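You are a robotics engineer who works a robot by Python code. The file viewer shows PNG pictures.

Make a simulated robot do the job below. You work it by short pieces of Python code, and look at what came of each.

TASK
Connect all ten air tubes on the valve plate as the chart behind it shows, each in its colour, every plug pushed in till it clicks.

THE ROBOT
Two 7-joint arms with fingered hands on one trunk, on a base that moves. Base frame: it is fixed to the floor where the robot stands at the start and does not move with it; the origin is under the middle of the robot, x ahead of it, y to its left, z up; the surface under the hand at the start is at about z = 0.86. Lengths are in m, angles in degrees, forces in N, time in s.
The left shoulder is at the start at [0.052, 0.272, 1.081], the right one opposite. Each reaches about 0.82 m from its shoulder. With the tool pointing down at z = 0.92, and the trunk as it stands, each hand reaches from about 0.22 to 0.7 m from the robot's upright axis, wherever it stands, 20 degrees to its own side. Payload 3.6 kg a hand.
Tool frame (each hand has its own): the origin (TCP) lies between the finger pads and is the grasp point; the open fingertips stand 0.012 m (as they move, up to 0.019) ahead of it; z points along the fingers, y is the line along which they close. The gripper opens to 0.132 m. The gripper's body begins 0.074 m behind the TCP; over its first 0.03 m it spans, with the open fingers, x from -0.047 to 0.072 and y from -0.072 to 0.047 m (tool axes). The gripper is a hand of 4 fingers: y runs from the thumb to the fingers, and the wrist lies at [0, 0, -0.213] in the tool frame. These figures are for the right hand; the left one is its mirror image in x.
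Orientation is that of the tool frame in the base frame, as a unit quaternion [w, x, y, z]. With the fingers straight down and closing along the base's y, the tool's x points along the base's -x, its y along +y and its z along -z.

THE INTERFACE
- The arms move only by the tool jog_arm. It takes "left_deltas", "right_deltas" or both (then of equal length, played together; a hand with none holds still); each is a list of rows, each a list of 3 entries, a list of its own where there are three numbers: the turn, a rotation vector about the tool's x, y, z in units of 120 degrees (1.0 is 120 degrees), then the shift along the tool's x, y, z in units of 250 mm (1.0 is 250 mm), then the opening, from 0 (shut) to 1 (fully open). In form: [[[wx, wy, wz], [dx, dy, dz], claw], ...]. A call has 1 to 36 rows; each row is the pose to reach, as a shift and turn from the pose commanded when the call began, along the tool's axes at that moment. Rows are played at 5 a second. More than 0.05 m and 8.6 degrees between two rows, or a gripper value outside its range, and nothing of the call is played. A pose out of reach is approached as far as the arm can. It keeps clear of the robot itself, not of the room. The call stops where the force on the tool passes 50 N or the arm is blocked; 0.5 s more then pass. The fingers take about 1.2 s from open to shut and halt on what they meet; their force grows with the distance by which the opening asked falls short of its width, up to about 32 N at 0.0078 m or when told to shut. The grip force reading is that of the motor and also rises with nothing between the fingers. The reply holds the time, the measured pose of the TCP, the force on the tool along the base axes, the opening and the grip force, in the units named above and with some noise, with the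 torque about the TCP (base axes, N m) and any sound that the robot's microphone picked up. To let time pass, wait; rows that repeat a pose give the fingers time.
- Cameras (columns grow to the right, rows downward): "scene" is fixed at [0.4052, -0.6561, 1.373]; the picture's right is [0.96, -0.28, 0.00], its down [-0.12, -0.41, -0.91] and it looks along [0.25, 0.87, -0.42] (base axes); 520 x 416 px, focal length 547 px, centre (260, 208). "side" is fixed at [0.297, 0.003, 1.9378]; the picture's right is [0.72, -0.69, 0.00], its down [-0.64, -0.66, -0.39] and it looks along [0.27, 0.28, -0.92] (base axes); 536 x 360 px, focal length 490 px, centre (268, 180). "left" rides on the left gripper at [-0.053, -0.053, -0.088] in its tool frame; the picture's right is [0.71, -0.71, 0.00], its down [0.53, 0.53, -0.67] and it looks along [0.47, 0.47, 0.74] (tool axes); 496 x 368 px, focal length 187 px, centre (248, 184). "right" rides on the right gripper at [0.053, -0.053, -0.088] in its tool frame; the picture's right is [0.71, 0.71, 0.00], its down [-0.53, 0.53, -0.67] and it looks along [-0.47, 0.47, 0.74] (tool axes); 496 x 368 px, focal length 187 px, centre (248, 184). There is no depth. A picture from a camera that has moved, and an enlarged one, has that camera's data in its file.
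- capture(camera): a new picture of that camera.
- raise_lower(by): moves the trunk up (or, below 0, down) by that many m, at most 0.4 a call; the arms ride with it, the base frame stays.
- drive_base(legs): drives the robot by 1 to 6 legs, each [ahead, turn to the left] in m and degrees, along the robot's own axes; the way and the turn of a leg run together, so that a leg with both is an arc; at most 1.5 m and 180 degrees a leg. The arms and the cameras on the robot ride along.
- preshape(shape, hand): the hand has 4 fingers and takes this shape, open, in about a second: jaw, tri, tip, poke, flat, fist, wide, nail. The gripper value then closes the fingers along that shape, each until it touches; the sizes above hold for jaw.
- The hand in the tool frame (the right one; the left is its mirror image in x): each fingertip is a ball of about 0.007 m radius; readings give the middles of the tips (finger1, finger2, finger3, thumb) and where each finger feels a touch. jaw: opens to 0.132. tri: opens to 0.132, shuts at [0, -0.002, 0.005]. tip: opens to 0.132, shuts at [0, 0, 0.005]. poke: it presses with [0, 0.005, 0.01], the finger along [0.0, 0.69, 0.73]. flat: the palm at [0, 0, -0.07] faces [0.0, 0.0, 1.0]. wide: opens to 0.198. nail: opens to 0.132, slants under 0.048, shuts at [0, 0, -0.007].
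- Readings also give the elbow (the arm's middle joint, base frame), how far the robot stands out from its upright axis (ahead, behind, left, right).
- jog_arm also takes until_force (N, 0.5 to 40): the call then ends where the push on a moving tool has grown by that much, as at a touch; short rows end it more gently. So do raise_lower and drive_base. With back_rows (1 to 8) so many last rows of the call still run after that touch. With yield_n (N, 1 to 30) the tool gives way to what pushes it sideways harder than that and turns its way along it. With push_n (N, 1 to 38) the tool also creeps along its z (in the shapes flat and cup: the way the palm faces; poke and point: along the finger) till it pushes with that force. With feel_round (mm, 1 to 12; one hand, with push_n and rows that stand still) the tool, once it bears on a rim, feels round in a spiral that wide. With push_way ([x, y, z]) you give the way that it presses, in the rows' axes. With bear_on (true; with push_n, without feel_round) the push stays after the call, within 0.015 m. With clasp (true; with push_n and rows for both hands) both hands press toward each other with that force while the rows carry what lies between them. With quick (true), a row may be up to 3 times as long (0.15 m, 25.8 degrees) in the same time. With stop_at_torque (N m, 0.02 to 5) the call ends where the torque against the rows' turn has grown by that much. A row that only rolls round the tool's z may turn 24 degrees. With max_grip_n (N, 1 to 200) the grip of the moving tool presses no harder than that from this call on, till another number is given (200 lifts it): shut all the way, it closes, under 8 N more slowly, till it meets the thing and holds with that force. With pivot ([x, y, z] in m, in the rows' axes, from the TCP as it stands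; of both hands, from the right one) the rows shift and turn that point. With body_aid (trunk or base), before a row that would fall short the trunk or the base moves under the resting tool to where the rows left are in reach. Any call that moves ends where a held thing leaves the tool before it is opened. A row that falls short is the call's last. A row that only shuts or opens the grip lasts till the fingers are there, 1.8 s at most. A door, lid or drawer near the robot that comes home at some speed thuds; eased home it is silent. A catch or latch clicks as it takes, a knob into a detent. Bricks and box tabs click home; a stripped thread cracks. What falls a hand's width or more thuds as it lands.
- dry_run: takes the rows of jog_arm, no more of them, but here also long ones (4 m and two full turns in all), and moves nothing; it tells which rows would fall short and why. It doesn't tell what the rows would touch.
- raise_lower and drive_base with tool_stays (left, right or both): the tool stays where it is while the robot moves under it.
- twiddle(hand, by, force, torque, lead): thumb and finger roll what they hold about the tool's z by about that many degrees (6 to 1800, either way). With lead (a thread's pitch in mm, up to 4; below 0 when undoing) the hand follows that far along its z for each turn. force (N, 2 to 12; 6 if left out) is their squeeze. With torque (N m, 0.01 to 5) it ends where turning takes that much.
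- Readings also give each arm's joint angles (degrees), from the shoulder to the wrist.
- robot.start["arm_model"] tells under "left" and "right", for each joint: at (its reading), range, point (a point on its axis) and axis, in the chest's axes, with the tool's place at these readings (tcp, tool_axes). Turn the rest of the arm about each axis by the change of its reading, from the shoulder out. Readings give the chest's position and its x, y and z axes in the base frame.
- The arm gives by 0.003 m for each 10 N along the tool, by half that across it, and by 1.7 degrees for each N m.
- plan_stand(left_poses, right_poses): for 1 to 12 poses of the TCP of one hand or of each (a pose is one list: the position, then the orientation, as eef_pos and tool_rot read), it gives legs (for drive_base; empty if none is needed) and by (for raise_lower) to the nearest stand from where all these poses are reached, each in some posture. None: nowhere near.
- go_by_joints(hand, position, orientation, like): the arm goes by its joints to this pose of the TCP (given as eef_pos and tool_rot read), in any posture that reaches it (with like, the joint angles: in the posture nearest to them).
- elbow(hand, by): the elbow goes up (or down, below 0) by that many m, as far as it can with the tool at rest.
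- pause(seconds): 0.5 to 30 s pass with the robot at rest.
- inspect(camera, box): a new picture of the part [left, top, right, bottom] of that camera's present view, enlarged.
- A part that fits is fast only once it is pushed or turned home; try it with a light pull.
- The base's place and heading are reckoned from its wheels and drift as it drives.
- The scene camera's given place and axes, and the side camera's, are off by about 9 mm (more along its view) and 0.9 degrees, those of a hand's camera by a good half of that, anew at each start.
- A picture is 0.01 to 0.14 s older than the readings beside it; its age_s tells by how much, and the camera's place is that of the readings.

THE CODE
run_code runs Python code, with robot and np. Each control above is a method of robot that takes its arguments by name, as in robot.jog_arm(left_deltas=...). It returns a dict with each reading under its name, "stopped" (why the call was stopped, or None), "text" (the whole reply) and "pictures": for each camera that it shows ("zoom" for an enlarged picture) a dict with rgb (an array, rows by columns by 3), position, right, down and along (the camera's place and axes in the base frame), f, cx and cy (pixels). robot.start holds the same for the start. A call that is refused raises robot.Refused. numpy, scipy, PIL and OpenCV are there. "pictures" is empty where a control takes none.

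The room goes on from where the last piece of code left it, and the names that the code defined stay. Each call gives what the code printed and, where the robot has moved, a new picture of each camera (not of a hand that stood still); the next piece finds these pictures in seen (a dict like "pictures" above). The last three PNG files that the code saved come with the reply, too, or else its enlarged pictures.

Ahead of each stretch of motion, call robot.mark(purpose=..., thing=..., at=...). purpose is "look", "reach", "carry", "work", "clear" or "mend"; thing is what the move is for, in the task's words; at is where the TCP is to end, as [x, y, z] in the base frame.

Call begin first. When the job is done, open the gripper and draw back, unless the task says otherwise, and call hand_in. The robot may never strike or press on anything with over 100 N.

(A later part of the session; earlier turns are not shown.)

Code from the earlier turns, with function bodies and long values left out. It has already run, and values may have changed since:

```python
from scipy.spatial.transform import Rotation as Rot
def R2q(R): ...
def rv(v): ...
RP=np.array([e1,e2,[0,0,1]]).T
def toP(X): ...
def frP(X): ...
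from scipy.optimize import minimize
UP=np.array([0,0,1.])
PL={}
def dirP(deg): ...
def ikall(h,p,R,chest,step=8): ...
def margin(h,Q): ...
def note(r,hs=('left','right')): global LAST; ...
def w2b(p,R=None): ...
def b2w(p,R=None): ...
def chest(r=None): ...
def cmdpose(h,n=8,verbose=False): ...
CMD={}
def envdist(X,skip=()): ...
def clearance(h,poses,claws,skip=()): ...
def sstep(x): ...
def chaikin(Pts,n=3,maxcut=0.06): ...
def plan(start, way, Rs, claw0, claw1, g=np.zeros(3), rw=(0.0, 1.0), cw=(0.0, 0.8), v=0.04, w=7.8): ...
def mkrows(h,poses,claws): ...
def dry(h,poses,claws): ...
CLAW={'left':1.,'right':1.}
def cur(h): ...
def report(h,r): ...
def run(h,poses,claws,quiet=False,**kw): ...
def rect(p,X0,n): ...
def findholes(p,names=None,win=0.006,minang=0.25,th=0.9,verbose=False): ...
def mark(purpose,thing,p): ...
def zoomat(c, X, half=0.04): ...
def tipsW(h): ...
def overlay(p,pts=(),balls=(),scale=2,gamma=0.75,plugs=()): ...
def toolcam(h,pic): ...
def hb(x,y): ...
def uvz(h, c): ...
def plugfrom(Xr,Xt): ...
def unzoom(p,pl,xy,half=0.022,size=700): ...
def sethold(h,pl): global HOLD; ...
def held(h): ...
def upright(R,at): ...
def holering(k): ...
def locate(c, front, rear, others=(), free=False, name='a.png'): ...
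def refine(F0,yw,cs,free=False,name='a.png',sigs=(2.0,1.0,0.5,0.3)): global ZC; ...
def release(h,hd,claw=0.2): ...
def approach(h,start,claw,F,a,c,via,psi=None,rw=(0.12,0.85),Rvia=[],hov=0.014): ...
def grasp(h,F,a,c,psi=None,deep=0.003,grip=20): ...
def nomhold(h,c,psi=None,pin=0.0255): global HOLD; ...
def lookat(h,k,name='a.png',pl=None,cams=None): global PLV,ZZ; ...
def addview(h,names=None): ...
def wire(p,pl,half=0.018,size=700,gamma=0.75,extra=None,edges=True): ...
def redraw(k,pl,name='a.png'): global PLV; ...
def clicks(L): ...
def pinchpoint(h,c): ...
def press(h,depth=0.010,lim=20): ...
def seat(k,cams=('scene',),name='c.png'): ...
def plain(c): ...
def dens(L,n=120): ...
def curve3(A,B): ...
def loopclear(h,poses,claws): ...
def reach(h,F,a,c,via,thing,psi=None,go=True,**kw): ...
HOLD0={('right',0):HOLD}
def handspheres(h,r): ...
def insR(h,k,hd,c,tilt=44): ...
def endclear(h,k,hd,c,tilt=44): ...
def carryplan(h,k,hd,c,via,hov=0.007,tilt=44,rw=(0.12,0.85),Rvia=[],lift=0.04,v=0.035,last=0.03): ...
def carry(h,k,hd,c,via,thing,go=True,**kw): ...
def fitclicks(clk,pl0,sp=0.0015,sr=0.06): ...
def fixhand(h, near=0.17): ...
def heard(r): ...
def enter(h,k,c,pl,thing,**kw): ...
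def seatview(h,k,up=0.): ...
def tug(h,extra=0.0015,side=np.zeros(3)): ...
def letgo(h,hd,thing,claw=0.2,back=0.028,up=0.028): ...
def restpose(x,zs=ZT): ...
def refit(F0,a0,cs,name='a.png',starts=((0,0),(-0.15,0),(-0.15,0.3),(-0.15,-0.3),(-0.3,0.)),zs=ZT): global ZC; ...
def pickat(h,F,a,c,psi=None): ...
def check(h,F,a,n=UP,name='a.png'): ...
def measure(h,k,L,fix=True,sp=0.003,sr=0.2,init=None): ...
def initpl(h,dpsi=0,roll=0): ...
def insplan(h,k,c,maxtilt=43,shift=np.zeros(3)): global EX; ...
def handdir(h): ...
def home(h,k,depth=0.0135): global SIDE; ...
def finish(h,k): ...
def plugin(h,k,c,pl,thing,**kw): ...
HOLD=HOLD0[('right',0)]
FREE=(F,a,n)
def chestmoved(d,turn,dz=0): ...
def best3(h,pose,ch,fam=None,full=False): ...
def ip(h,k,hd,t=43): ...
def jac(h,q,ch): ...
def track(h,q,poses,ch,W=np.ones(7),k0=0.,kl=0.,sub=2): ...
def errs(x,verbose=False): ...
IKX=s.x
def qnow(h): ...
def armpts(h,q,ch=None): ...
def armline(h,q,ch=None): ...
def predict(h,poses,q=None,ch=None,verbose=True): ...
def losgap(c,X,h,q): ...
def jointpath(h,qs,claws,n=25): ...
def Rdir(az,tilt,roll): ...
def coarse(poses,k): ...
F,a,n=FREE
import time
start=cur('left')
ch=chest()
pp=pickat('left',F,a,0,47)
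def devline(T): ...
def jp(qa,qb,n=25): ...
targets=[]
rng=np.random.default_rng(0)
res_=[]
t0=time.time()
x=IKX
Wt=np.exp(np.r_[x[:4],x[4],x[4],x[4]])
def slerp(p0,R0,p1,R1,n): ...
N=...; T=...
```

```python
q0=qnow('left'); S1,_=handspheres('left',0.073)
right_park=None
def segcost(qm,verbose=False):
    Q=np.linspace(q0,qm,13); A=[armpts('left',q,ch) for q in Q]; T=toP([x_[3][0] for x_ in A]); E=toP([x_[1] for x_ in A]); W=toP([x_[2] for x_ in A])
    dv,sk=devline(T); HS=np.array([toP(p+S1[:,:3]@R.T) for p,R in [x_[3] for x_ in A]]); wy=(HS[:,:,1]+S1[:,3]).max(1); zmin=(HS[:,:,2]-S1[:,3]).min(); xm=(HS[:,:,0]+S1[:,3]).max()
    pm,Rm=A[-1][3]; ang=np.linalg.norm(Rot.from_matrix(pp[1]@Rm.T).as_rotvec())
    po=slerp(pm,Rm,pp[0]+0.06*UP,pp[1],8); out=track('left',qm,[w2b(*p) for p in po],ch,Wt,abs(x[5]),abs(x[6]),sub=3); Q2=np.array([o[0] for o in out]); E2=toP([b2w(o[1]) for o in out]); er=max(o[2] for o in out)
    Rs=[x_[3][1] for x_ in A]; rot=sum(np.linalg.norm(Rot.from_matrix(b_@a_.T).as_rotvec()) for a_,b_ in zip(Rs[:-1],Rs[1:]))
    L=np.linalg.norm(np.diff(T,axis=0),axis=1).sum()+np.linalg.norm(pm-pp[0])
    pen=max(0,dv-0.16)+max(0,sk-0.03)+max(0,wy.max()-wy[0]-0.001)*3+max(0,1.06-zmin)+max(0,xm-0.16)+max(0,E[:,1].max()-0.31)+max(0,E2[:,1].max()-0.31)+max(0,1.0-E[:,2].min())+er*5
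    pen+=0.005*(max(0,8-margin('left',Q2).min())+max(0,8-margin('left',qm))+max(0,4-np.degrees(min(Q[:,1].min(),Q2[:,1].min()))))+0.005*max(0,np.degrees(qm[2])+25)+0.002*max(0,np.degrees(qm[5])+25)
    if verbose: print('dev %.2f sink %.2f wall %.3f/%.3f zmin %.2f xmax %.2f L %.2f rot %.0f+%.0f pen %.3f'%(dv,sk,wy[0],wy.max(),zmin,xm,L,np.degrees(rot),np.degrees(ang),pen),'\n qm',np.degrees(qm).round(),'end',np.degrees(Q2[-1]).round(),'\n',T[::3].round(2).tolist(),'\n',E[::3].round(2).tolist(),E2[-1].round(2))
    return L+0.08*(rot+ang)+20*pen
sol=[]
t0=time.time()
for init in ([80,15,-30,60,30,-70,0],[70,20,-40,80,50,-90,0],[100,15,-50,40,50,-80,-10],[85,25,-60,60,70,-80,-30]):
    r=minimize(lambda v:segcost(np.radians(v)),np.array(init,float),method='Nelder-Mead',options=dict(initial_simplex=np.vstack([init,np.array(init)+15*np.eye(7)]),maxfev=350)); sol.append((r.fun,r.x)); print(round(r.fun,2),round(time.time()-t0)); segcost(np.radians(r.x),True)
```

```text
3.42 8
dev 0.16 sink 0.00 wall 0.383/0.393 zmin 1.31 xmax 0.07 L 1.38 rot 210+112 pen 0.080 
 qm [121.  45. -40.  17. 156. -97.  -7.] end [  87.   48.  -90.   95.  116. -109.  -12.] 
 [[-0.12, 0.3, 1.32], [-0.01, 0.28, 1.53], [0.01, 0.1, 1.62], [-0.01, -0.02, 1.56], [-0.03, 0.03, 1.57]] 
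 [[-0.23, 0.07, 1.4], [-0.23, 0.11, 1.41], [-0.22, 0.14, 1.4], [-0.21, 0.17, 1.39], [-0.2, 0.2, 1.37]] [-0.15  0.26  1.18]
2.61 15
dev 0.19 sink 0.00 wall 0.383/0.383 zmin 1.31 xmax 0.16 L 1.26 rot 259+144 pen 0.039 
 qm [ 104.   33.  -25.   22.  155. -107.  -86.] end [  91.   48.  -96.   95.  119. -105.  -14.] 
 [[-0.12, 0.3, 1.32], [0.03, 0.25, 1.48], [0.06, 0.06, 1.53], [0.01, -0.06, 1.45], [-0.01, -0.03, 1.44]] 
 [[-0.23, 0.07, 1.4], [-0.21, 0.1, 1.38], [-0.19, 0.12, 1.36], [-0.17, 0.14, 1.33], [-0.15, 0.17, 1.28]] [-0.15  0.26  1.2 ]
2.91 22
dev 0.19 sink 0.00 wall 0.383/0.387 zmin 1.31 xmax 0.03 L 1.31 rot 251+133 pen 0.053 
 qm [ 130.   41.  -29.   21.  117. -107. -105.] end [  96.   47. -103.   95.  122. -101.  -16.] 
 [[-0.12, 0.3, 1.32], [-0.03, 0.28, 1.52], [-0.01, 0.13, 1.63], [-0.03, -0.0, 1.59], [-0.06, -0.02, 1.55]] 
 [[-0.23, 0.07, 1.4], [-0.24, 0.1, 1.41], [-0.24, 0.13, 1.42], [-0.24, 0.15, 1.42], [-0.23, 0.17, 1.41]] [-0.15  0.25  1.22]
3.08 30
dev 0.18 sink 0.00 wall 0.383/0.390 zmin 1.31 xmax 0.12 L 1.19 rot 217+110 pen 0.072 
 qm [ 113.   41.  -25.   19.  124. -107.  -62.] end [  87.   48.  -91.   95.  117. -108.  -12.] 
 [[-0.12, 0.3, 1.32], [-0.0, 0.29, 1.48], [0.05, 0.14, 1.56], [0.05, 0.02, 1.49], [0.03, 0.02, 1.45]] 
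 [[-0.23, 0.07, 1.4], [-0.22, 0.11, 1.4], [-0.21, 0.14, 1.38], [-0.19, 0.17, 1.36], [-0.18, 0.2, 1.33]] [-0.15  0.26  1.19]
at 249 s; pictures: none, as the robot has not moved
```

```python
def swivel(h,q,ch,dz,step=0.04,maxn=200,sign=None):
    # self-motion with the tool at rest till the elbow has changed height by dz or turns round
    p,R,J,E0=jac(h,q,ch); out=[q.copy()]; Es=[E0]; prev=None
    for i in range(maxn):
        pc,Rc,J,E=jac(h,q,ch); nv=np.linalg.svd(J)[2][-1]; dE=jac(h,q+1e-3*nv,ch)[3]-E
        if prev is None: s=np.sign(dE[2]*dz) if sign is None else np.sign(nv[2]*sign)
        else: s=np.sign(nv@prev)
        if sign is None and s*dE[2]*dz<=0: break
        prev=s*nv; q=q+step*prev
        for it in range(2):
            pc,Rc,J,E=jac(h,q,ch); q=q+np.linalg.pinv(J)@np.r_[p-pc,Rot.from_matrix(R@Rc.T).as_rotvec()]
        out.append(q.copy()); Es.append(E)
        if abs(E[2]-E0[2])>abs(dz): break
    return np.array(out),toP([b2w(e) for e in Es])
def costA(v,verbose=False):
    pos=frP(v[:3]/100); R=Rdir(*v[3:]); po=slerp(*start,pos,R,8)
    out=track('left',q0,[w2b(*p) for p in po],ch,Wt,abs(x[5]),abs(x[6])); Q=np.array([o[0] for o in out]); er=max(o[2] for o in out)
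    Qs,Es=swivel('left',Q[-1],ch,-0.6,0.15)
    po2=slerp(pos,R,pp[0]+0.06*UP,pp[1],10); out=track('left',Qs[-1],[w2b(*p) for p in po2],ch,Wt,abs(x[5]),abs(x[6]),sub=3); Q2=np.array([o[0] for o in out]); E2=toP([b2w(o[1]) for o in out]); er=max(er,max(o[2] for o in out))
    rot=np.linalg.norm(Rot.from_matrix(R@start[1].T).as_rotvec()); ang=np.linalg.norm(Rot.from_matrix(pp[1]@R.T).as_rotvec()); L=np.linalg.norm(pos-start[0])+np.linalg.norm(pos-pp[0])
    W=toP(pos-0.213*R[:,2]); QA=np.vstack([Q[3:],Qs,Q2])
    pen=er*5+0.005*(max(0,6-margin('left',QA).min())+max(0,4-np.degrees(QA[:,1].min())))+max(0,W[1]-0.31)+max(0,E2[:,1].max()-0.31)+max(0,1.0-min(Es[:,2].min(),E2[:,2].min()))+max(0,v[0]/100-0.12)+max(0,1.13-v[2]/100)+0.005*max(0,np.degrees(Q2[-1,2])+80)+0.002*max(0,np.degrees(QA[:,5].max())+15)
    if verbose: print(v.round(),'L %.2f rot %.0f+%.0f pen %.3f'%(L,np.degrees(rot),np.degrees(ang),pen),'wrist',W.round(2),'\n qA',np.degrees(Q[-1]).round(),'low',np.degrees(Qs[-1]).round(),'end',np.degrees(Q2[-1]).round(),'minq2',np.degrees(QA[:,1].min()).round(),'margin',margin('left',QA).min().round(),'\n',Es[0].round(2),Es[-1].round(2),E2[::3].round(2).tolist())
    return L+0.08*(rot+ang)+20*pen
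t0=time.time(); solA=[]
for init in ([8,15,115,-50,60,0],[8,15,120,-50,60,-70],[8,15,120,-50,60,70],[10,20,115,-20,50,0]):
    init=np.array(init,float); r=minimize(costA,init,method='Nelder-Mead',options=dict(initial_simplex=np.vstack([init,init+np.diag([4,4,4,15,15,30])]),maxfev=250)); solA.append((r.fun,r.x)); print(round(r.fun,2),round(time.time()-t0)); costA(r.x,True)
```

```text
5.91 26
[  9.  13. 113. -73.  64.  77.] L 0.68 rot 97+113 pen 0.247 wrist [0.04 0.31 1.22] 
 qA [124.  28. 155.  74. -88. -97. -42.] low [  56.   31.   22.   74.   77. -106.   36.] end [  63.   42.  -56.   94.  101. -132.   -2.] minq2 5.0 margin -19.0 
 [-0.17  0.15  1.34] [-0.18  0.25  1.04] [[-0.18, 0.26, 1.05], [-0.18, 0.27, 1.06], [-0.18, 0.27, 1.06], [-0.17, 0.27, 1.07]]
6.52 50
[  6.  23. 116. -37.  46.  21.] L 0.62 rot 51+153 pen 0.281 wrist [-0.06  0.33  1.31] 
 qA [136.  19. 133.  96. -87. -83.  -7.] low [  55.   37.   26.   95.   54. -118.   84.] end [  62.   41.  -54.   94.  100. -133.   -2.] minq2 4.0 margin -21.0 
 [-0.21  0.09  1.39] [-0.19  0.29  1.05] [[-0.19, 0.29, 1.05], [-0.2, 0.3, 1.05], [-0.19, 0.3, 1.05], [-0.17, 0.27, 1.07]]
4.63 77
[ 11.  11. 128. -71.  81. 117.] L 0.77 rot 133+115 pen 0.176 wrist [0.04 0.31 1.31] 
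 qA [ 131.   30.  153.   67.  -74. -103.  -70.] low [ 68.  36.  19.  67.  89. -93.   1.] end [  69.   45.  -64.   95.  105. -126.   -4.] minq2 10.0 margin -13.0 
 [-0.2   0.15  1.37] [-0.16  0.26  1.1 ] [[-0.16, 0.27, 1.11], [-0.17, 0.28, 1.1], [-0.18, 0.29, 1.1], [-0.17, 0.27, 1.1]]
5.09 101
[ 11.  17. 125. -44.  71. 115.] L 0.73 rot 128+118 pen 0.201 wrist [-0.03  0.31  1.32] 
 qA [137.  21. 139.  88. -68. -90. -93.] low [ 60.  36.  22.  87.  65. -94.  -4.] end [  66.   44.  -61.   95.  103. -128.   -4.] minq2 4.0 margin -15.0 
 [-0.22  0.1   1.39] [-0.17  0.27  1.07] [[-0.18, 0.28, 1.07], [-0.19, 0.3, 1.08], [-0.19, 0.3, 1.08], [-0.17, 0.27, 1.09]]
at 249 s; pictures: none, as the robot has not moved
```

```python
def seg(qa,qb,n=11):
    Q=np.linspace(qa,qb,n); A=[armpts('left',q,ch) for q in Q]; T=toP([x_[3][0] for x_ in A]); E=toP([x_[1] for x_ in A]); W=toP([x_[2] for x_ in A])
    dv,sk=devline(T); HS=np.array([toP(p+S1[:,:3]@R.T) for p,R in [x_[3] for x_ in A]]); wy=(HS[:,:,1]+S1[:,3]).max(1); zm=(HS[:,:,2]-S1[:,3]); xm=(HS[:,:,0]+S1[:,3]).max()
    zmin=np.where(HS[:,:,0]>-0.03,zm,zm+0.17).min()
    Rs=[x_[3][1] for x_ in A]; rot=sum(np.linalg.norm(Rot.from_matrix(b_@a_.T).as_rotvec()) for a_,b_ in zip(Rs[:-1],Rs[1:]))
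    return dict(T=T,E=E,W=W,dv=dv,sk=sk,wy=wy,zmin=zmin,xm=xm,rot=rot,L=np.linalg.norm(np.diff(T,axis=0),axis=1).sum())
def cost2(v,qb,verbose=False):
    qm=np.radians(v); s1=seg(q0,qm); s2_=seg(qm,qb); pen=0
    for s in(s1,s2_): pen+=max(0,s['dv']-0.17)+max(0,s['sk']-0.03)+max(0,s['wy'].max()-0.385)*2+max(0,1.09-s['zmin'])+max(0,s['xm']-0.17)+max(0,s['E'][:,1].max()-0.31)+max(0,1.02-s['E'][:,2].min())
    pen+=0.005*(max(0,8-margin('left',qm))+max(0,5-v[1]))
    if verbose:
        print(v.round(),'pen %.3f'%pen)
        for s in(s1,s2_): print('  dev %.2f sink %.2f wall %.3f zmin %.2f xm %.2f L %.2f rot %.0f'%(s['dv'],s['sk'],s['wy'].max(),s['zmin'],s['xm'],s['L'],np.degrees(s['rot'])),s['T'][::2].round(2).tolist(),'E',s['E'][::5].round(2).tolist())
    return s1['L']+s2_['L']+0.08*(s1['rot']+s2_['rot'])+20*pen
t0=time.time(); sol2=[]
for init in ([60,20,10,80,10,-100,30],[70,10,20,60,30,-90,0],[65,15,-20,90,40,-100,0],[60,30,22,74,77,-106,36]):
    init=np.array(init,float); r=minimize(cost2,init,args=(targets[2][1],),method='Nelder-Mead',options=dict(initial_simplex=np.vstack([init,init+15*np.eye(7)]),maxfev=450)); sol2.append((r.fun,r.x)); print(round(r.fun,2),round(time.time()-t0)); cost2(r.x,targets[2][1],True)
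print(np.degrees(targets[2][1]).round(),targets[2][0])
```

```text
3.22 5
[ 113.    5.   24.   80.   34. -107.   76.] pen 0.068
  dev 0.17 sink 0.00 wall 0.383 zmin 1.35 xm 0.07 L 0.64 rot 130 [[-0.12, 0.3, 1.32], [-0.05, 0.29, 1.37], [0.01, 0.24, 1.46], [0.03, 0.15, 1.54], [0.01, 0.01, 1.57], [-0.06, -0.13, 1.54]] E [[-0.23, 0.07, 1.4], [-0.2, 0.05, 1.35], [-0.18, 0.03, 1.29]]
  dev 0.17 sink 0.00 wall 0.175 zmin 1.02 xm 0.04 L 0.78 rot 184 [[-0.06, -0.13, 1.54], [-0.09, -0.2, 1.48], [-0.08, -0.22, 1.34], [-0.06, -0.16, 1.18], [-0.07, -0.04, 1.04], [-0.14, 0.1, 0.95]] E [[-0.18, 0.03, 1.29], [-0.15, 0.11, 1.29], [-0.15, 0.23, 1.25]]
3.52 10
[ 107.   12.   20.   78.   37. -106.  -32.] pen 0.087
  dev 0.17 sink 0.00 wall 0.385 zmin 1.35 xm 0.09 L 0.61 rot 178 [[-0.12, 0.3, 1.32], [-0.05, 0.3, 1.37], [0.01, 0.27, 1.45], [0.05, 0.18, 1.52], [0.04, 0.05, 1.55], [0.0, -0.09, 1.5]] E [[-0.23, 0.07, 1.4], [-0.19, 0.08, 1.35], [-0.15, 0.07, 1.27]]
  dev 0.17 sink 0.00 wall 0.175 zmin 1.00 xm 0.07 L 0.74 rot 139 [[0.0, -0.09, 1.5], [-0.03, -0.16, 1.44], [-0.04, -0.19, 1.31], [-0.04, -0.14, 1.15], [-0.07, -0.02, 1.03], [-0.14, 0.1, 0.95]] E [[-0.15, 0.07, 1.27], [-0.15, 0.14, 1.27], [-0.15, 0.23, 1.25]]
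3.22 15
[  86.    2.    3.  107.   25. -107.  -79.] pen 0.070
  dev 0.18 sink 0.00 wall 0.389 zmin 1.29 xm 0.07 L 0.65 rot 219 [[-0.12, 0.3, 1.32], [-0.06, 0.31, 1.34], [-0.01, 0.29, 1.4], [0.03, 0.2, 1.46], [0.04, 0.03, 1.46], [-0.01, -0.14, 1.37]] E [[-0.23, 0.07, 1.4], [-0.16, 0.06, 1.29], [-0.15, 0.05, 1.14]]
  dev 0.17 sink 0.00 wall 0.175 zmin 1.05 xm 0.04 L 0.66 rot 151 [[-0.01, -0.14, 1.37], [-0.06, -0.22, 1.29], [-0.08, -0.21, 1.16], [-0.08, -0.13, 1.04], [-0.1, -0.01, 0.98], [-0.14, 0.1, 0.95]] E [[-0.15, 0.05, 1.14], [-0.13, 0.13, 1.2], [-0.15, 0.23, 1.25]]
2.84 21
[  87.    6.   31.   79.   70. -107.   61.] pen 0.058
  dev 0.19 sink 0.00 wall 0.383 zmin 1.29 xm 0.17 L 0.62 rot 144 [[-0.12, 0.3, 1.32], [-0.01, 0.29, 1.34], [0.07, 0.24, 1.39], [0.11, 0.13, 1.42], [0.09, 0.0, 1.42], [0.0, -0.09, 1.37]] E [[-0.23, 0.07, 1.4], [-0.16, 0.07, 1.29], [-0.14, 0.08, 1.15]]
  dev 0.17 sink 0.00 wall 0.175 zmin 1.05 xm 0.08 L 0.66 rot 147 [[0.0, -0.09, 1.37], [-0.06, -0.16, 1.34], [-0.09, -0.19, 1.24], [-0.1, -0.15, 1.11], [-0.1, -0.04, 1.01], [-0.14, 0.1, 0.95]] E [[-0.14, 0.08, 1.15], [-0.13, 0.14, 1.22], [-0.15, 0.23, 1.25]]
[ 103.   46. -112.   95.  128.  -96.  -20.] 0.07
at 249 s; pictures: none, as the robot has not moved
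```

```python
def costB(v,verbose=False):
    pos=frP(v[:3]/100); R=Rdir(*v[3:]); po=slerp(*start,pos,R,6)
    out=track('left',q0,[w2b(*p) for p in po],ch,Wt,abs(x[5]),abs(x[6])); Q=np.array([o[0] for o in out]); er=max(o[2] for o in out)
    Qs,Es=swivel('left',Q[-1],ch,-0.6,0.3); s=seg(Qs[-1],targets[2][1],7)
    rot=np.linalg.norm(Rot.from_matrix(R@start[1].T).as_rotvec()); L=np.linalg.norm(pos-start[0])+s['L']
    W=toP(pos-0.213*R[:,2]); QA=np.vstack([Q[3:],Qs])
    pen=er*5+0.005*(max(0,8-margin('left',QA).min())+max(0,5-np.degrees(QA[:,1].min())))+max(0,W[1]-0.31)+max(0,1.02-Es[:,2].min())+max(0,Es[:,1].max()-0.31)+max(0,v[0]/100-0.11)+max(0,1.13-v[2]/100)+0.002*max(0,np.degrees(QA[:,5].max())+15)
    pen+=max(0,s['dv']-0.15)+max(0,s['sk']-0.03)+max(0,s['wy'].max()-0.37)*2+max(0,1.06-s['zmin'])+max(0,s['xm']-0.18)+max(0,s['E'][:,1].max()-0.32)
    if verbose: print(v.round(),'L %.2f rot %.0f+%.0f pen %.3f'%(L,np.degrees(rot),np.degrees(s['rot']),pen),'wrist',W.round(2),'\n qA',np.degrees(Q[-1]).round(),'low',np.degrees(Qs[-1]).round(),'minq2',np.degrees(QA[:,1].min()).round(),'margin',margin('left',QA).min().round(),'\n',Es[0].round(2),Es[-1].round(2),'dev %.2f zmin %.2f xm %.2f'%(s['dv'],s['zmin'],s['xm']),s['T'].round(2).tolist(),s['E'][:,1].max().round(2))
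    return L+0.08*(rot+s['rot'])+20*pen
t0=time.time(); solB=[]
for init in ([8,15,120,-50,60,30],[10,12,125,-70,70,110],[8,17,120,-40,70,70]):
    init=np.array(init,float); r=minimize(costB,init,method='Nelder-Mead',options=dict(initial_simplex=np.vstack([init,init+np.diag([4,4,4,15,15,30])]),maxfev=300)); solB.append((r.fun,r.x)); print(round(r.fun,2),round(time.time()-t0)); costB(r.x,True)
```

```text
3.81 15
[ 11.  11. 138. -49.  79. -48.] L 0.97 rot 90+232 pen 0.120 wrist [-0.03  0.27  1.42] 
 qA [147.  21. 141.  78. -69. -88.  88.] low [ 77.  42.  11.  78.  73. -85. 169.] minq2 6.0 margin -1.0 
 [-0.26  0.09  1.43] [-0.16  0.27  1.16] dev 0.18 zmin 1.02 xm 0.17 [[0.11, 0.11, 1.38], [0.08, 0.0, 1.32], [0.04, -0.06, 1.23], [0.0, -0.08, 1.14], [-0.04, -0.04, 1.05], [-0.09, 0.02, 0.98], [-0.14, 0.1, 0.95]] 0.27
4.5 29
[ 10.  15. 134. -43.  74.  59.] L 0.90 rot 92+153 pen 0.163 wrist [-0.05  0.29  1.39] 
 qA [145.  19. 136.  87. -69. -89. -29.] low [ 69.  43.  15.  86.  69. -90.  60.] minq2 4.0 margin -6.0 
 [-0.25  0.08  1.42] [-0.17  0.29  1.13] dev 0.19 zmin 1.01 xm 0.16 [[0.1, 0.15, 1.34], [0.07, 0.03, 1.29], [0.03, -0.04, 1.2], [-0.01, -0.06, 1.11], [-0.06, -0.04, 1.03], [-0.1, 0.02, 0.98], [-0.14, 0.1, 0.95]] 0.29
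4.61 43
[ 10.  18. 128. -46.  60.  -6.] L 0.83 rot 61+193 pen 0.171 wrist [-0.03  0.31  1.38] 
 qA [140.  22. 135.  81. -81. -91.  38.] low [  69.   43.   16.   80.   68. -103.  120.] minq2 9.0 margin -13.0 
 [-0.23  0.1   1.4 ] [-0.17  0.29  1.13] dev 0.17 zmin 1.01 xm 0.17 [[0.1, 0.18, 1.28], [0.08, 0.07, 1.25], [0.04, -0.01, 1.19], [-0.0, -0.03, 1.11], [-0.05, -0.02, 1.04], [-0.09, 0.03, 0.98], [-0.14, 0.1, 0.95]] 0.29
at 249 s; pictures: none, as the robot has not moved
```

```python
S1,_=handspheres('left',0.0225)
def costB(v,verbose=False):
    pos=frP(v[:3]/100); R=Rdir(*v[3:]); po=slerp(*start,pos,R,6)
    out=track('left',q0,[w2b(*p) for p in po],ch,Wt,abs(x[5]),abs(x[6])); Q=np.array([o[0] for o in out]); er=max(o[2] for o in out)
    Qs,Es=swivel('left',Q[-1],ch,-0.6,0.3); s=seg(Qs[-1],targets[2][1],7)
    rot=np.linalg.norm(Rot.from_matrix(R@start[1].T).as_rotvec()); L=np.linalg.norm(pos-start[0])+s['L']
    W=toP(pos-0.213*R[:,2]); QA=np.vstack([Q[3:],Qs]); d,_=envdist(pos+S1[:,:3]@R.T); d=(d-S1[:,3]).min()
    pen=er*5+0.005*(max(0,8-margin('left',QA).min())+max(0,5-np.degrees(QA[:,1].min())))+max(0,0.055-d)+max(0,1.02-Es[:,2].min())+max(0,Es[:,1].max()-0.31)+0.002*max(0,np.degrees(QA[:,5].max())+15)
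    pen+=0.3*(max(0,s['dv']-0.15)+max(0,s['sk']-0.03)+max(0,1.06-s['zmin']))+max(0,s['E'][:,1].max()-0.32)
    if verbose: print(v.round(),'L %.2f rot %.0f+%.0f pen %.3f'%(L,np.degrees(rot),np.degrees(s['rot']),pen),'wrist',W.round(2),'d',round(d,3),'\n qA',np.degrees(Q[-1]).round(),'low',np.degrees(Qs[-1]).round(),'minq2',np.degrees(QA[:,1].min()).round(),'margin',margin('left',QA).min().round(),'\n',Es[0].round(2),Es[-1].round(2),'dev %.2f zmin %.2f xm %.2f'%(s['dv'],s['zmin'],s['xm']),s['T'].round(2).tolist(),s['E'][:,1].max().round(2))
    return L+0.08*(rot+s['rot'])+20*pen
t0=time.time(); solB=[]
for init in ([8,26,127,-10,75,30],[12,24,120,-15,65,90],[5,22,125,-25,75,120]):
    init=np.array(init,float); r=minimize(costB,init,method='Nelder-Mead',options=dict(initial_simplex=np.vstack([init,init+np.diag([4,4,4,15,15,30])]),maxfev=350)); solB.append((r.fun,r.x)); print(round(r.fun,2),round(time.time()-t0)); costB(r.x,True)
print(LAST['trunk travel left (down, up)'])
```

```text
1.9 13
[ 14.  24. 131. -19.  68.  17.] L 0.96 rot 70+187 pen 0.029 wrist [-0.04  0.3   1.39] d 0.069 
 qA [139.  17. 129.  84. -68. -72.  -0.] low [ 70.  42.  18.  83.  43. -94.  81.] minq2 7.0 margin 8.0 
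 [-0.23  0.08  1.4 ] [-0.16  0.28  1.13] dev 0.21 zmin 1.02 xm 0.16 [[0.14, 0.24, 1.31], [0.13, 0.09, 1.29], [0.09, -0.0, 1.22], [0.03, -0.04, 1.12], [-0.02, -0.03, 1.04], [-0.08, 0.03, 0.98], [-0.14, 0.1, 0.95]] 0.28
1.95 26
[ 18.  19. 126. -21.  50.  76.] L 0.96 rot 89+144 pen 0.034 wrist [0.03 0.25 1.4 ] d 0.091 
 qA [133.  16. 133.  66. -87. -69. -38.] low [  79.   37.   10.   66.   37. -100.   21.] minq2 7.0 margin 8.0 
 [-0.2   0.08  1.37] [-0.15  0.24  1.16] dev 0.18 zmin 0.98 xm 0.21 [[0.18, 0.19, 1.26], [0.16, 0.09, 1.26], [0.12, 0.01, 1.21], [0.06, -0.03, 1.13], [0.0, -0.02, 1.05], [-0.07, 0.04, 0.98], [-0.14, 0.1, 0.95]] 0.24
1.67 39
[ 15.  15. 141. -35.  53.  31.] L 0.98 rot 61+179 pen 0.018 wrist [0.01 0.25 1.53] d 0.117 
 qA [137.  27. 126.  38. -87. -88.  34.] low [ 106.   41.    6.   37.   44. -102.   67.] minq2 21.0 margin 8.0 
 [-0.22  0.14  1.4 ] [-0.17  0.22  1.31] dev 0.15 zmin 1.01 xm 0.17 [[0.15, 0.15, 1.41], [0.13, 0.1, 1.4], [0.12, 0.03, 1.34], [0.09, -0.01, 1.25], [0.04, -0.01, 1.13], [-0.04, 0.04, 1.02], [-0.14, 0.1, 0.95]] 0.23
[-0.427, 0.249]
at 249 s; pictures: none, as the robot has not moved
```

```python
def costC(v,verbose=False):
    pos=frP(v[:3]/100); R=Rdir(*v[3:6]); po=slerp(*start,pos,R,5); qb=np.radians(v[6:])
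    out=track('left',q0,[w2b(*p) for p in po],ch,Wt,abs(x[5]),abs(x[6])); Q=np.array([o[0] for o in out]); er=max(o[2] for o in out)
    s=seg(Q[-1],qb,7); pm,Rm=armpts('left',qb,ch)[3]
    po2=slerp(pm,Rm,pp[0]+0.06*UP,pp[1],6); out=track('left',qb,[w2b(*p) for p in po2],ch,Wt,abs(x[5]),abs(x[6]),sub=3); Q2=np.array([o[0] for o in out]); E2=toP([b2w(o[1]) for o in out]); er=max(er,max(o[2] for o in out))
    rot=np.linalg.norm(Rot.from_matrix(R@start[1].T).as_rotvec()); ang=np.linalg.norm(Rot.from_matrix(pp[1]@Rm.T).as_rotvec()); L=np.linalg.norm(pos-start[0])+s['L']+np.linalg.norm(pm-pp[0])
    QA=np.vstack([Q[-1:],[qb],Q2])
    pen=er*5+0.005*(max(0,8-margin('left',QA).min())+max(0,6-np.degrees(QA[:,1].min())))+max(0,E2[:,1].max()-0.30)+0.002*max(0,np.degrees(QA[:,5].max())+20)+max(0,1.03-E2[:,2].min())
    pen+=max(0,s['dv']-0.16)+max(0,s['sk']-0.025)+max(0,1.14-s['zmin'])+max(0,s['E'][:,1].max()-0.31)+max(0,s['wy'].max()-0.35)+max(0,s['xm']-0.2)+0.003*max(0,np.degrees(Q2[-1,2])+100)
    if verbose: print(v.round(),'L %.2f rot %.0f+%.0f+%.0f pen %.3f'%(L,np.degrees(rot),np.degrees(s['rot']),np.degrees(ang),pen),'\n qA',np.degrees(Q[-1]).round(),'end',np.degrees(Q2[-1]).round(),'margin',margin('left',QA).min().round(),'\n','dev %.2f sk %.2f zmin %.2f xm %.2f wy %.2f'%(s['dv'],s['sk'],s['zmin'],s['xm'],s['wy'].max()),s['T'].round(2).tolist(),s['E'][:,1].max().round(2),E2[:,1].max().round(2))
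    return L+0.08*(rot+s['rot']+ang)+20*pen
def cma(f,x0,sd,T=25,lam=24):
    t0=time.time(); m=np.array(x0,float); C=np.diag(np.array(sd,float)**2); best=(1e9,m)
    while time.time()-t0<T:
        X=rng.multivariate_normal(m,C,lam); fs=np.array([f(v) for v in X]); o=fs.argsort()[:lam//3]
        if fs[o[0]]<best[0]: best=(fs[o[0]],X[o[0]])
        w=np.log(len(o)+0.5)-np.log(np.arange(1,len(o)+1)); w/=w.sum(); D=X[o]-m; C=0.85*C+0.15*(D.T*w)@D*1.1; m=m+w@D
    return best
solC=[]
for init in ([12,15,135,-35,50,31,106,35,-70,37,100,-80,0],[5,15,135,-60,30,60,110,25,-90,30,110,-80,-30],[10,12,125,-20,20,30,100,20,-90,30,110,-80,0]):
    b=cma(costC,init,[3,3,4,15,12,25,8,8,15,8,15,12,25],28); solC.append(b); print(round(b[0],2)); costC(b[1],True)
```

```text
1.47
[   4.   21.  144.   -1.   28.   29.  104.   42.  -74.   29.  133. -106.
  -60.] L 1.06 rot 40+156+65 pen 0.002 
 qA [ 142.   28.  110.   26. -109. -106.   37.] end [  99.   47. -108.   95.  125.  -98.  -18.] margin 9.0 
 dev 0.10 sk 0.00 zmin 1.17 xm 0.18 wy 0.30 [[0.04, 0.21, 1.44], [0.07, 0.23, 1.47], [0.08, 0.2, 1.49], [0.1, 0.15, 1.48], [0.12, 0.09, 1.41], [0.11, 0.05, 1.3], [0.08, 0.05, 1.19]] 0.2 0.27
1.36
[   8.   23.  135.  -21.   21.   -1.  103.   47.  -80.   18.  142. -104.
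   -8.] L 0.98 rot 21+119+86 pen 0.003 
 qA [ 131.   31.  114.   24. -104. -107.   66.] end [  95.   48. -102.   95.  122. -102.  -16.] margin 8.0 
 dev 0.09 sk 0.00 zmin 1.18 xm 0.17 wy 0.34 [[0.08, 0.23, 1.35], [0.1, 0.24, 1.39], [0.12, 0.22, 1.42], [0.13, 0.18, 1.4], [0.13, 0.14, 1.35], [0.13, 0.12, 1.27], [0.12, 0.13, 1.21]] 0.23 0.29
1.53
[ 11.  11. 124. -27.   6.   7. 105.  47. -75.  18. 135. -97.  -5.] L 1.10 rot 9+113+92 pen 0.007 
 qA [ 124.   14.  120.   30. -108. -107.   67.] end [  93.   48. -100.   95.  121. -103.  -15.] margin 8.0 
 dev 0.15 sk 0.00 zmin 1.20 xm 0.19 wy 0.32 [[0.11, 0.11, 1.24], [0.14, 0.14, 1.31], [0.16, 0.13, 1.36], [0.16, 0.11, 1.38], [0.16, 0.09, 1.34], [0.15, 0.09, 1.28], [0.14, 0.12, 1.23]] 0.22 0.29
at 249 s; pictures: none, as the robot has not moved
```

```python
def run2(pl_,cl_,pr_,cr_,go=True,**kw):
    n=max(len(pl_),len(pr_)); pad=lambda L:list(L)+[L[-1]]*(n-len(L)); pl_,cl_,pr_,cr_=map(pad,(pl_,cl_,pr_,cr_)); assert n<=36
    d=robot.dry_run(left_deltas=mkrows('left',pl_,cl_),right_deltas=mkrows('right',pr_,cr_))['text'].split('\n')[0]; print(n,d)
    if not go or 'every row' not in d: return None
    r=robot.jog_arm(left_deltas=mkrows('left',pl_,cl_),right_deltas=mkrows('right',pr_,cr_),**kw); note(r); CLAW['left']=cl_[-1]; CLAW['right']=cr_[-1]
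    for h_,pp_ in(('left',pl_),('right',pr_)):
        CMD[h_]=cmdpose(h_); report(h_,r); print('   cmd-aim mm',((cur(h_)[0]-pp_[-1][0])@RP*1000).round(1))
    return r
v=solC[1][1]; posA=frP(v[:3]/100); RA=Rdir(*v[3:6])
pl_,cl_=plan(cur('left'),[posA],RA,1.0,0.235,v=0.02,cw=(0,0.9))
print(len(pl_),clearance('left',pl_,cl_)); predict('left',pl_)
F3,a3=PL['F3l']; ppR=pickat('right',F3,a3,0,45)
pr_,cr_=plan(cur('right'),[frP([-0.06,-0.14,0.97]),frP([-0.17,-0.22,0.98])],ppR[1],0.2,0.235,rw=(0.1,1.0))
print(len(pr_),clearance('right',pr_,cr_),loopclear('right',pr_,cr_)); predict('right',pr_)
run2(pl_,cl_,pr_,cr_,go=False)
```

```text
14 clear
   model: end q [132, 32, 120, 23, -109, -106, 67] elbow [-0.21  0.17  1.39] maxY 0.170 minZ 1.386 margin 1 minq2 15 err 0.0 other arm 0.35 forearm-loop 0.460 1B
18 clear loops clear
   model: end q [53, 55, -48, 129, 92, -60, 117] elbow [-0.27 -0.63  1.07] maxY -0.388 minZ 1.071 margin 15 minq2 19 err 0.0 other arm 0.34 forearm-loop 0.155 white
18 every row is in reach
at 249 s; pictures: scene, side
```

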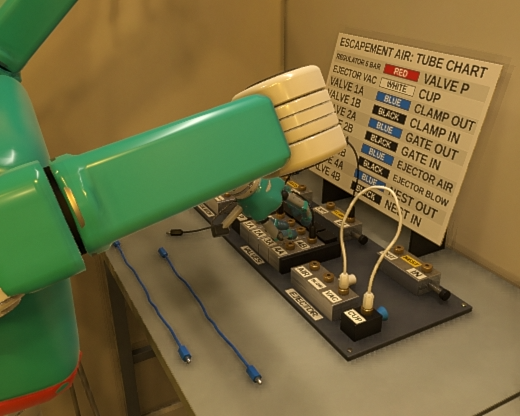

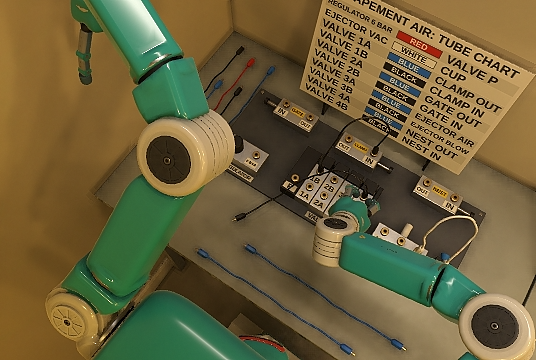

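```python
mark('reach','black tube 4B to NEST IN, free plug',pp[0])
r=run2(pl_,cl_,pr_,cr_)
```

```text
18 every row is in reach
t 254.0 stop None | F [-0.6  0.  -0.2] w 0.0319 grip 0.1 | q [131.3, 34.4, 121.7, 18.1, -110.6, -107.0, 70.2] elbow [-0.22  0.19  1.38]
   > left joints allow a turn about the tool's z of: [250.0, -100.0]
   > right joints allow a turn about the tool's z of: [60.0, -280.0]
   cmd-aim mm [-0.1 -0.2 -0. ]
t 254.0 stop None | F [ 0.2 -0.   0.2] w 0.0309 grip 0.2 | q [67.3, 62.7, -64.4, 128.9, 98.8, -46.5, 114.7] elbow [-0.27 -0.64  1.14]
   > left joints allow a turn about the tool's z of: [250.0, -100.0]
   > right joints allow a turn about the tool's z of: [60.0, -280.0]
   cmd-aim mm [-0.2  0.1  0. ]
at 254 s; pictures: scene, right, left, side
```

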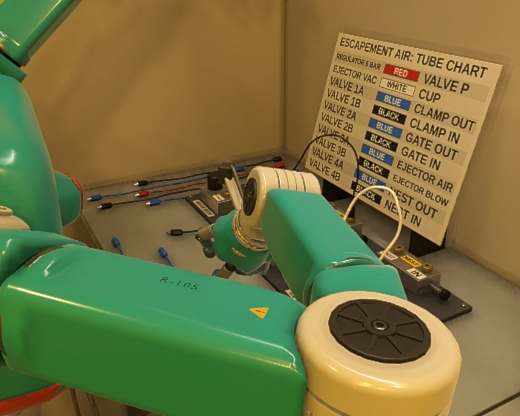

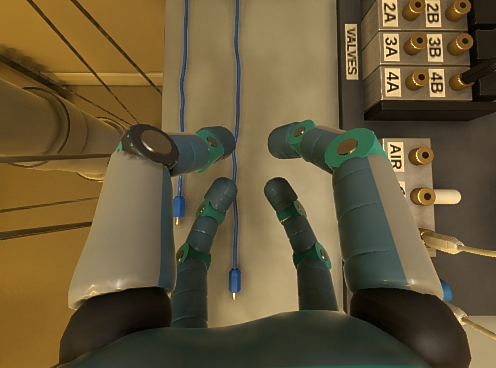

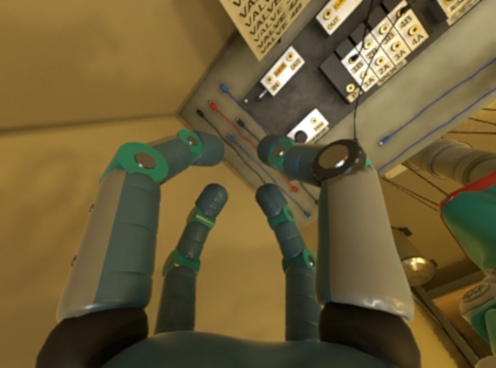

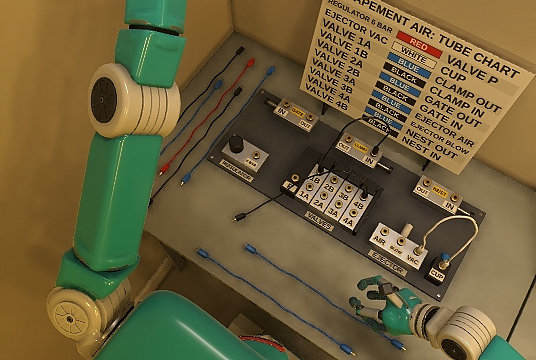

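```python
h='left'
m,ob=addview('left')
F,a,n=refit(FREE[0],FREE[1],('scene','side'))
ch=chest(); q0=qnow('left'); qb=np.radians(solC[1][1][6:])
s=seg(q0,qb,11); print({k:np.round(v,2).tolist() for k,v in s.items()})
T,E,poses=jointpath('left',[q0,qb],0.235)
pm,Rm=armpts('left',qb,ch)[3]; print(toP(pm).round(3),(Rm[:,2]@RP).round(2))
po,cl=approach('left',(pm,Rm),0.235,F,a,0,[],47,rw=(0,0.8)); Q=predict('left',po,qb); print(len(po),clearance('left',po,cl),loopclear('left',po,cl))
```

```text
{'REG': [-2.0, -1.2], 'GIN': [-0.2, -1.3], 'GOUT': [-0.5, -0.6], 'COUT': [-1.4, 1.3], 'P': [-3.0, -0.2], '2A': [-4.5, 0.9], '3A': [-5.2, 1.8], '4A': [-6.0, 2.7], '2B': [-4.0, 1.4], '3B': [-3.9, 2.6]}
mount [-0.2  0.2 -2.2  0.1  0.8 -1.6  0.   0.3 -0.8  0.5 -1.9 -0. ] stand [-3.4  1.4  0.7  0.1 -2.5  2.7] max res 2.9
last views [[0.0, 0.1, -1.0, -1.9, -1.3, 1.8], [0.0, 0.1, 0.2, -0.7, 0.1, 0.4]]
front [-0.1446  0.106   0.8662] yaw 147.1 pitch -2.8 roll -0.6 score 0.495
{'T': [[0.08, 0.23, 1.35], [0.09, 0.24, 1.37], [0.1, 0.25, 1.38], [0.11, 0.24, 1.39], [0.12, 0.22, 1.4], [0.13, 0.2, 1.39], [0.13, 0.18, 1.37], [0.13, 0.15, 1.33], [0.13, 0.14, 1.29], [0.12, 0.13, 1.25], [0.11, 0.13, 1.21]], 'E': [[-0.21, 0.18, 1.38], [-0.21, 0.19, 1.38], [-0.21, 0.2, 1.37], [-0.21, 0.21, 1.37], [-0.2, 0.21, 1.36], [-0.2, 0.21, 1.36], [-0.19, 0.21, 1.35], [-0.18, 0.21, 1.33], [-0.17, 0.21, 1.31], [-0.17, 0.22, 1.29], [-0.16, 0.23, 1.27]], 'W': [[0.01, 0.26, 1.55], [0.0, 0.28, 1.55], [-0.0, 0.29, 1.56], [-0.01, 0.3, 1.56], [-0.0, 0.29, 1.56], [0.01, 0.28, 1.55], [0.03, 0.27, 1.53], [0.05, 0.26, 1.5], [0.07, 0.25, 1.46], [0.1, 0.26, 1.41], [0.11, 0.28, 1.35]], 'dv': 0.07, 'sk': 0.0, 'wy': [0.31, 0.34, 0.35, 0.35, 0.34, 0.33, 0.32, 0.31, 0.31, 0.32, 0.34], 'zmin': 1.18, 'xm': 0.17, 'rot': 2.01, 'L': 0.31}
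   clear | loops clear | elbow maxY 0.231 minZ 1.269 tcp len 0.31 minq2 34.0
[0.115 0.129 1.205] [ 0.02 -0.71 -0.7 ]
   model: end q [93, 44, -108, 92, 120, -96, -18] elbow [-0.15  0.23  1.2 ] maxY 0.283 minZ 1.202 margin 3 minq2 44 err 1.0 other arm 0.29 forearm-loop 0.062 1B
18 tip 14 table@17, dip 16 table@17 loops clear
at 254 s; pictures: a.png
```

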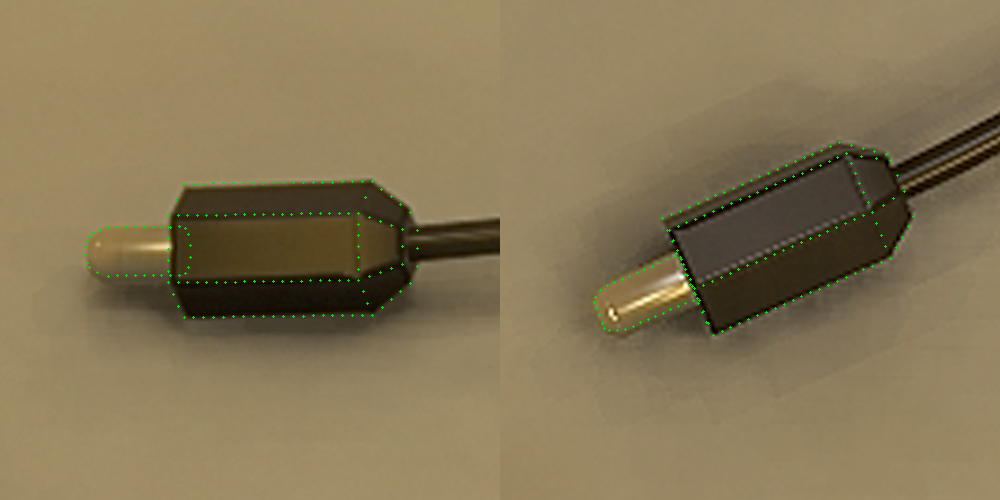

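```python
pb,Rb=w2b(pm,Rm)
mark('reach','black tube 4B to NEST IN, free plug',pp[0])
r=robot.go_by_joints(hand='left',position=[float(v) for v in pb],orientation=[float(v) for v in R2q(Rb)],like=[float(v) for v in np.degrees(qb)])
note(r); CMD['left']=cmdpose('left'); report('left',r); print(toP(cur('left')[0]).round(3)); CMD['right']=cmdpose('right'); print(toP(cur('right')[0]).round(3))
po,cl=approach('left',cur('left'),0.235,F,a,0,[],47,rw=(0,0.8)); Q=predict('left',po); print(len(po),clearance('left',po,cl),loopclear('left',po,cl),dry('left',po,cl))
```

```text
t 260.1 stop None | F [ 0.1 -0.1  0.6] w 0.0319 grip 0.0 | q [103.2, 48.4, -80.1, 20.2, 142.7, -103.3, -7.4] elbow [-0.17  0.24  1.27]
[0.115 0.129 1.205]
[-0.17 -0.22  0.98]
   model: end q [93, 44, -107, 92, 121, -96, -18] elbow [-0.15  0.23  1.2 ] maxY 0.283 minZ 1.201 margin 3 minq2 44 err 0.4 other arm 0.29 forearm-loop 0.062 1B
18 tip 14 table@17, dip 16 table@17 loops clear every row is in reach
at 260 s; pictures: scene, left, side
```

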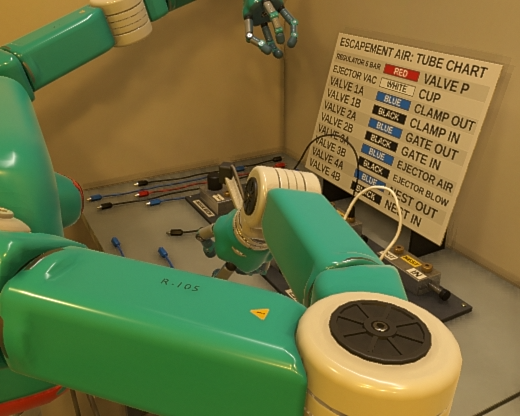

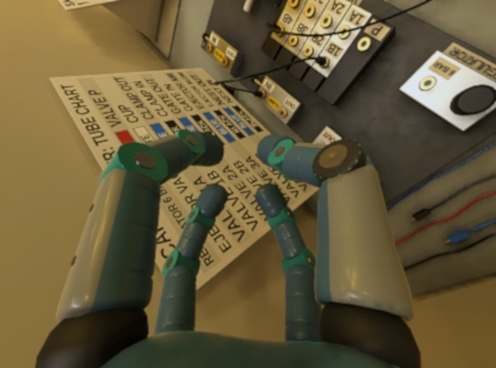

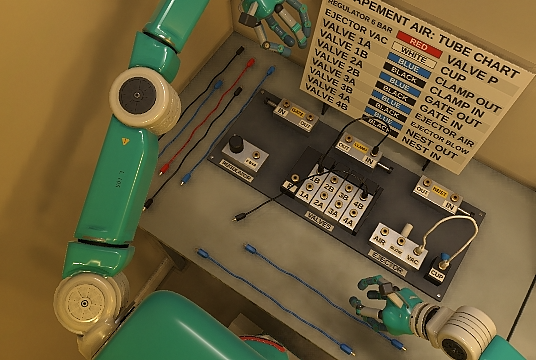

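```python
m,ob=addview('left')
r=reach('left',F,a,0,[],'black tube 4B to NEST IN, free plug',psi=47,rw=(0,0.8))
F2,a2=check('left',F,a,n)
```

```text
{'REG': [-1.8, -7.8], 'COUT': [-2.3, -3.6], 'NOUT': [-3.9, -2.1], 'NIN': [-4.5, -2.1], 'P': [-3.3, -6.4], '2A': [-3.9, -5.3], '3A': [-4.4, -5.2], '2B': [-3.7, -4.0], '3B': [-4.0, -4.1]}
mount [-0.1  0.3 -2.1  1.1  2.1 -0.9  0.   0.1 -1.1  0.7 -1.5 -0.4] stand [-3.8  1.1  0.8 -0.1 -2.3  3.1] max res 3.1
last views [[0.1, 0.1, 0.2, -0.4, -0.5, 1.7], [0.1, 0.1, -0.1, 1.3, -0.2, -1.2]]
18 tip 14 table@17, dip 16 table@17 | loops clear | every row is in reach
t 264.2 stop None | F [-0.7 -1.2 -0.5] w 0.0319 grip 0.1 | q [91.4, 44.4, -105.2, 92.1, 119.3, -97.1, -17.1] elbow [-0.15  0.24  1.2 ]
   > left joints allow a turn about the tool's z of: [160.0, -210.0]
   cmd-aim mm [ 0.1 -0.2  0.1] read-cmd [-1.6  2.3  0.1]
   moved mm [ 0.3 -1.6  0. ] deg -0.8 score 0.32
at 264 s; pictures: scene, left, side, a.png
```

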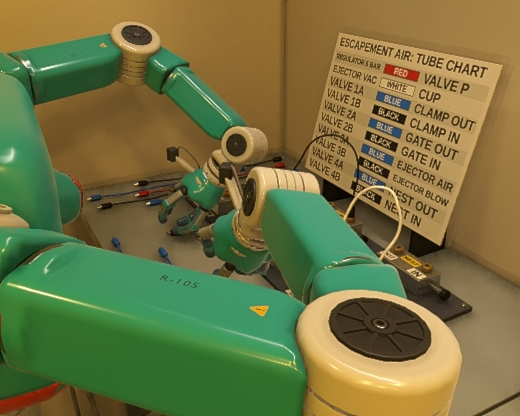

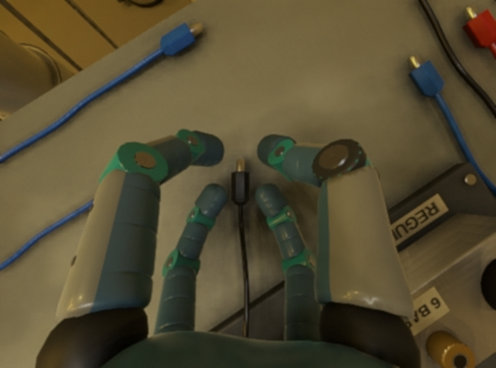

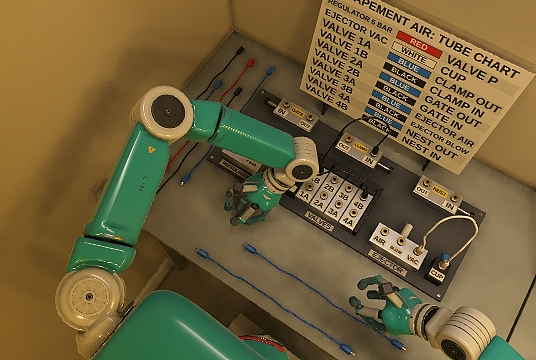

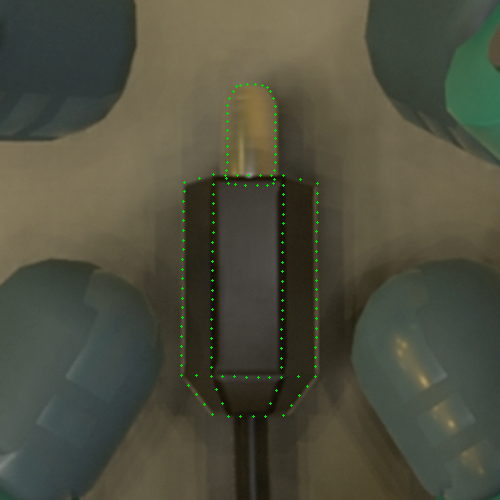

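```python
r=grasp('left',F2,a2,0,psi=47,deep=0.002)
nomhold('left',0,50); print(HOLD, HOLD0[('right',0)])
for hd in (135,142,150,158): endclear('left','NIN',dirP(hd),0,42)
```

```text
t 281.1 stop None | F [ 0.4  0.1 -0.2] w 0.0237 grip 20.4 | q [89.6, 42.8, -105.5, 90.9, 117.5, -95.8, -17.5] elbow [-0.15  0.24  1.18]
   > left_mean force: [-0.18, -0.28, -0.04]
   > left_touch: [-, [0.0022, 0.0112, 0.0027], [0.0133, 0.0004, 0.002], -]
   > right_mean force: [0.11, 0.01, 0.28]
   > left joints allow a turn about the tool's z of: [160.0, -210.0]
   cmd-aim mm [ 0.1  0.1 -0.2] read-cmd [-1.4 -0.6  1.4]
   tips [[-0.0044, 0.0004, -0.0019], [0.0004, 0.013, 0.0023], [0.0158, -0.0004, 0.0028], [0.0, -0.0064, -0.001]]
(array([-0.00649926, -0.00649926,  0.02015713]), array([-0.54167522, -0.54167522,  0.64278761]), array([-0.45451948, -0.45451948, -0.76604444])) (array([ 0.00687732, -0.00381195,  0.01946973]), array([ 0.59858695, -0.54048235,  0.59124656]), array([ 0.48652893, -0.3410578 , -0.80434394]))
NIN seated: tip 1 NIN@0, dip 5 block@0, pip 6 NOUT@0, mid 8 block@0 | loops clear | (24, array([ 92,   1, -94,  30, 102, -34, -39]), array([-0.16,  0.02,  1.14]))
NIN seated: tip 1 NIN@0, dip 5 block@0, mid 8 block@0, pip 11 block@0 | white loop 17 wrist@0 | (23, array([ 93,   1, -94,  33,  90, -35, -22]), array([-0.17,  0.01,  1.14]))
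NIN seated: tip 1 NIN@0, dip 5 block@0, mid 8 block@0, pip 11 block@0, cam 18 block@0 | white loop -1 wrist@0 | (21, array([ 93,  -2, -94,  32,  81, -39,  -7]), array([-0.17,  0.  ,  1.14]))
NIN seated: tip 1 NIN@0, dip 5 block@0, mid 8 block@0, pip 12 block@0, cam 18 block@0 | white loop -17 wrist@0 | (16, array([ 94,  -6, -94,  27,  76, -43,   2]), array([-0.18, -0.02,  1.14]))
at 282 s; pictures: scene, left, side
```

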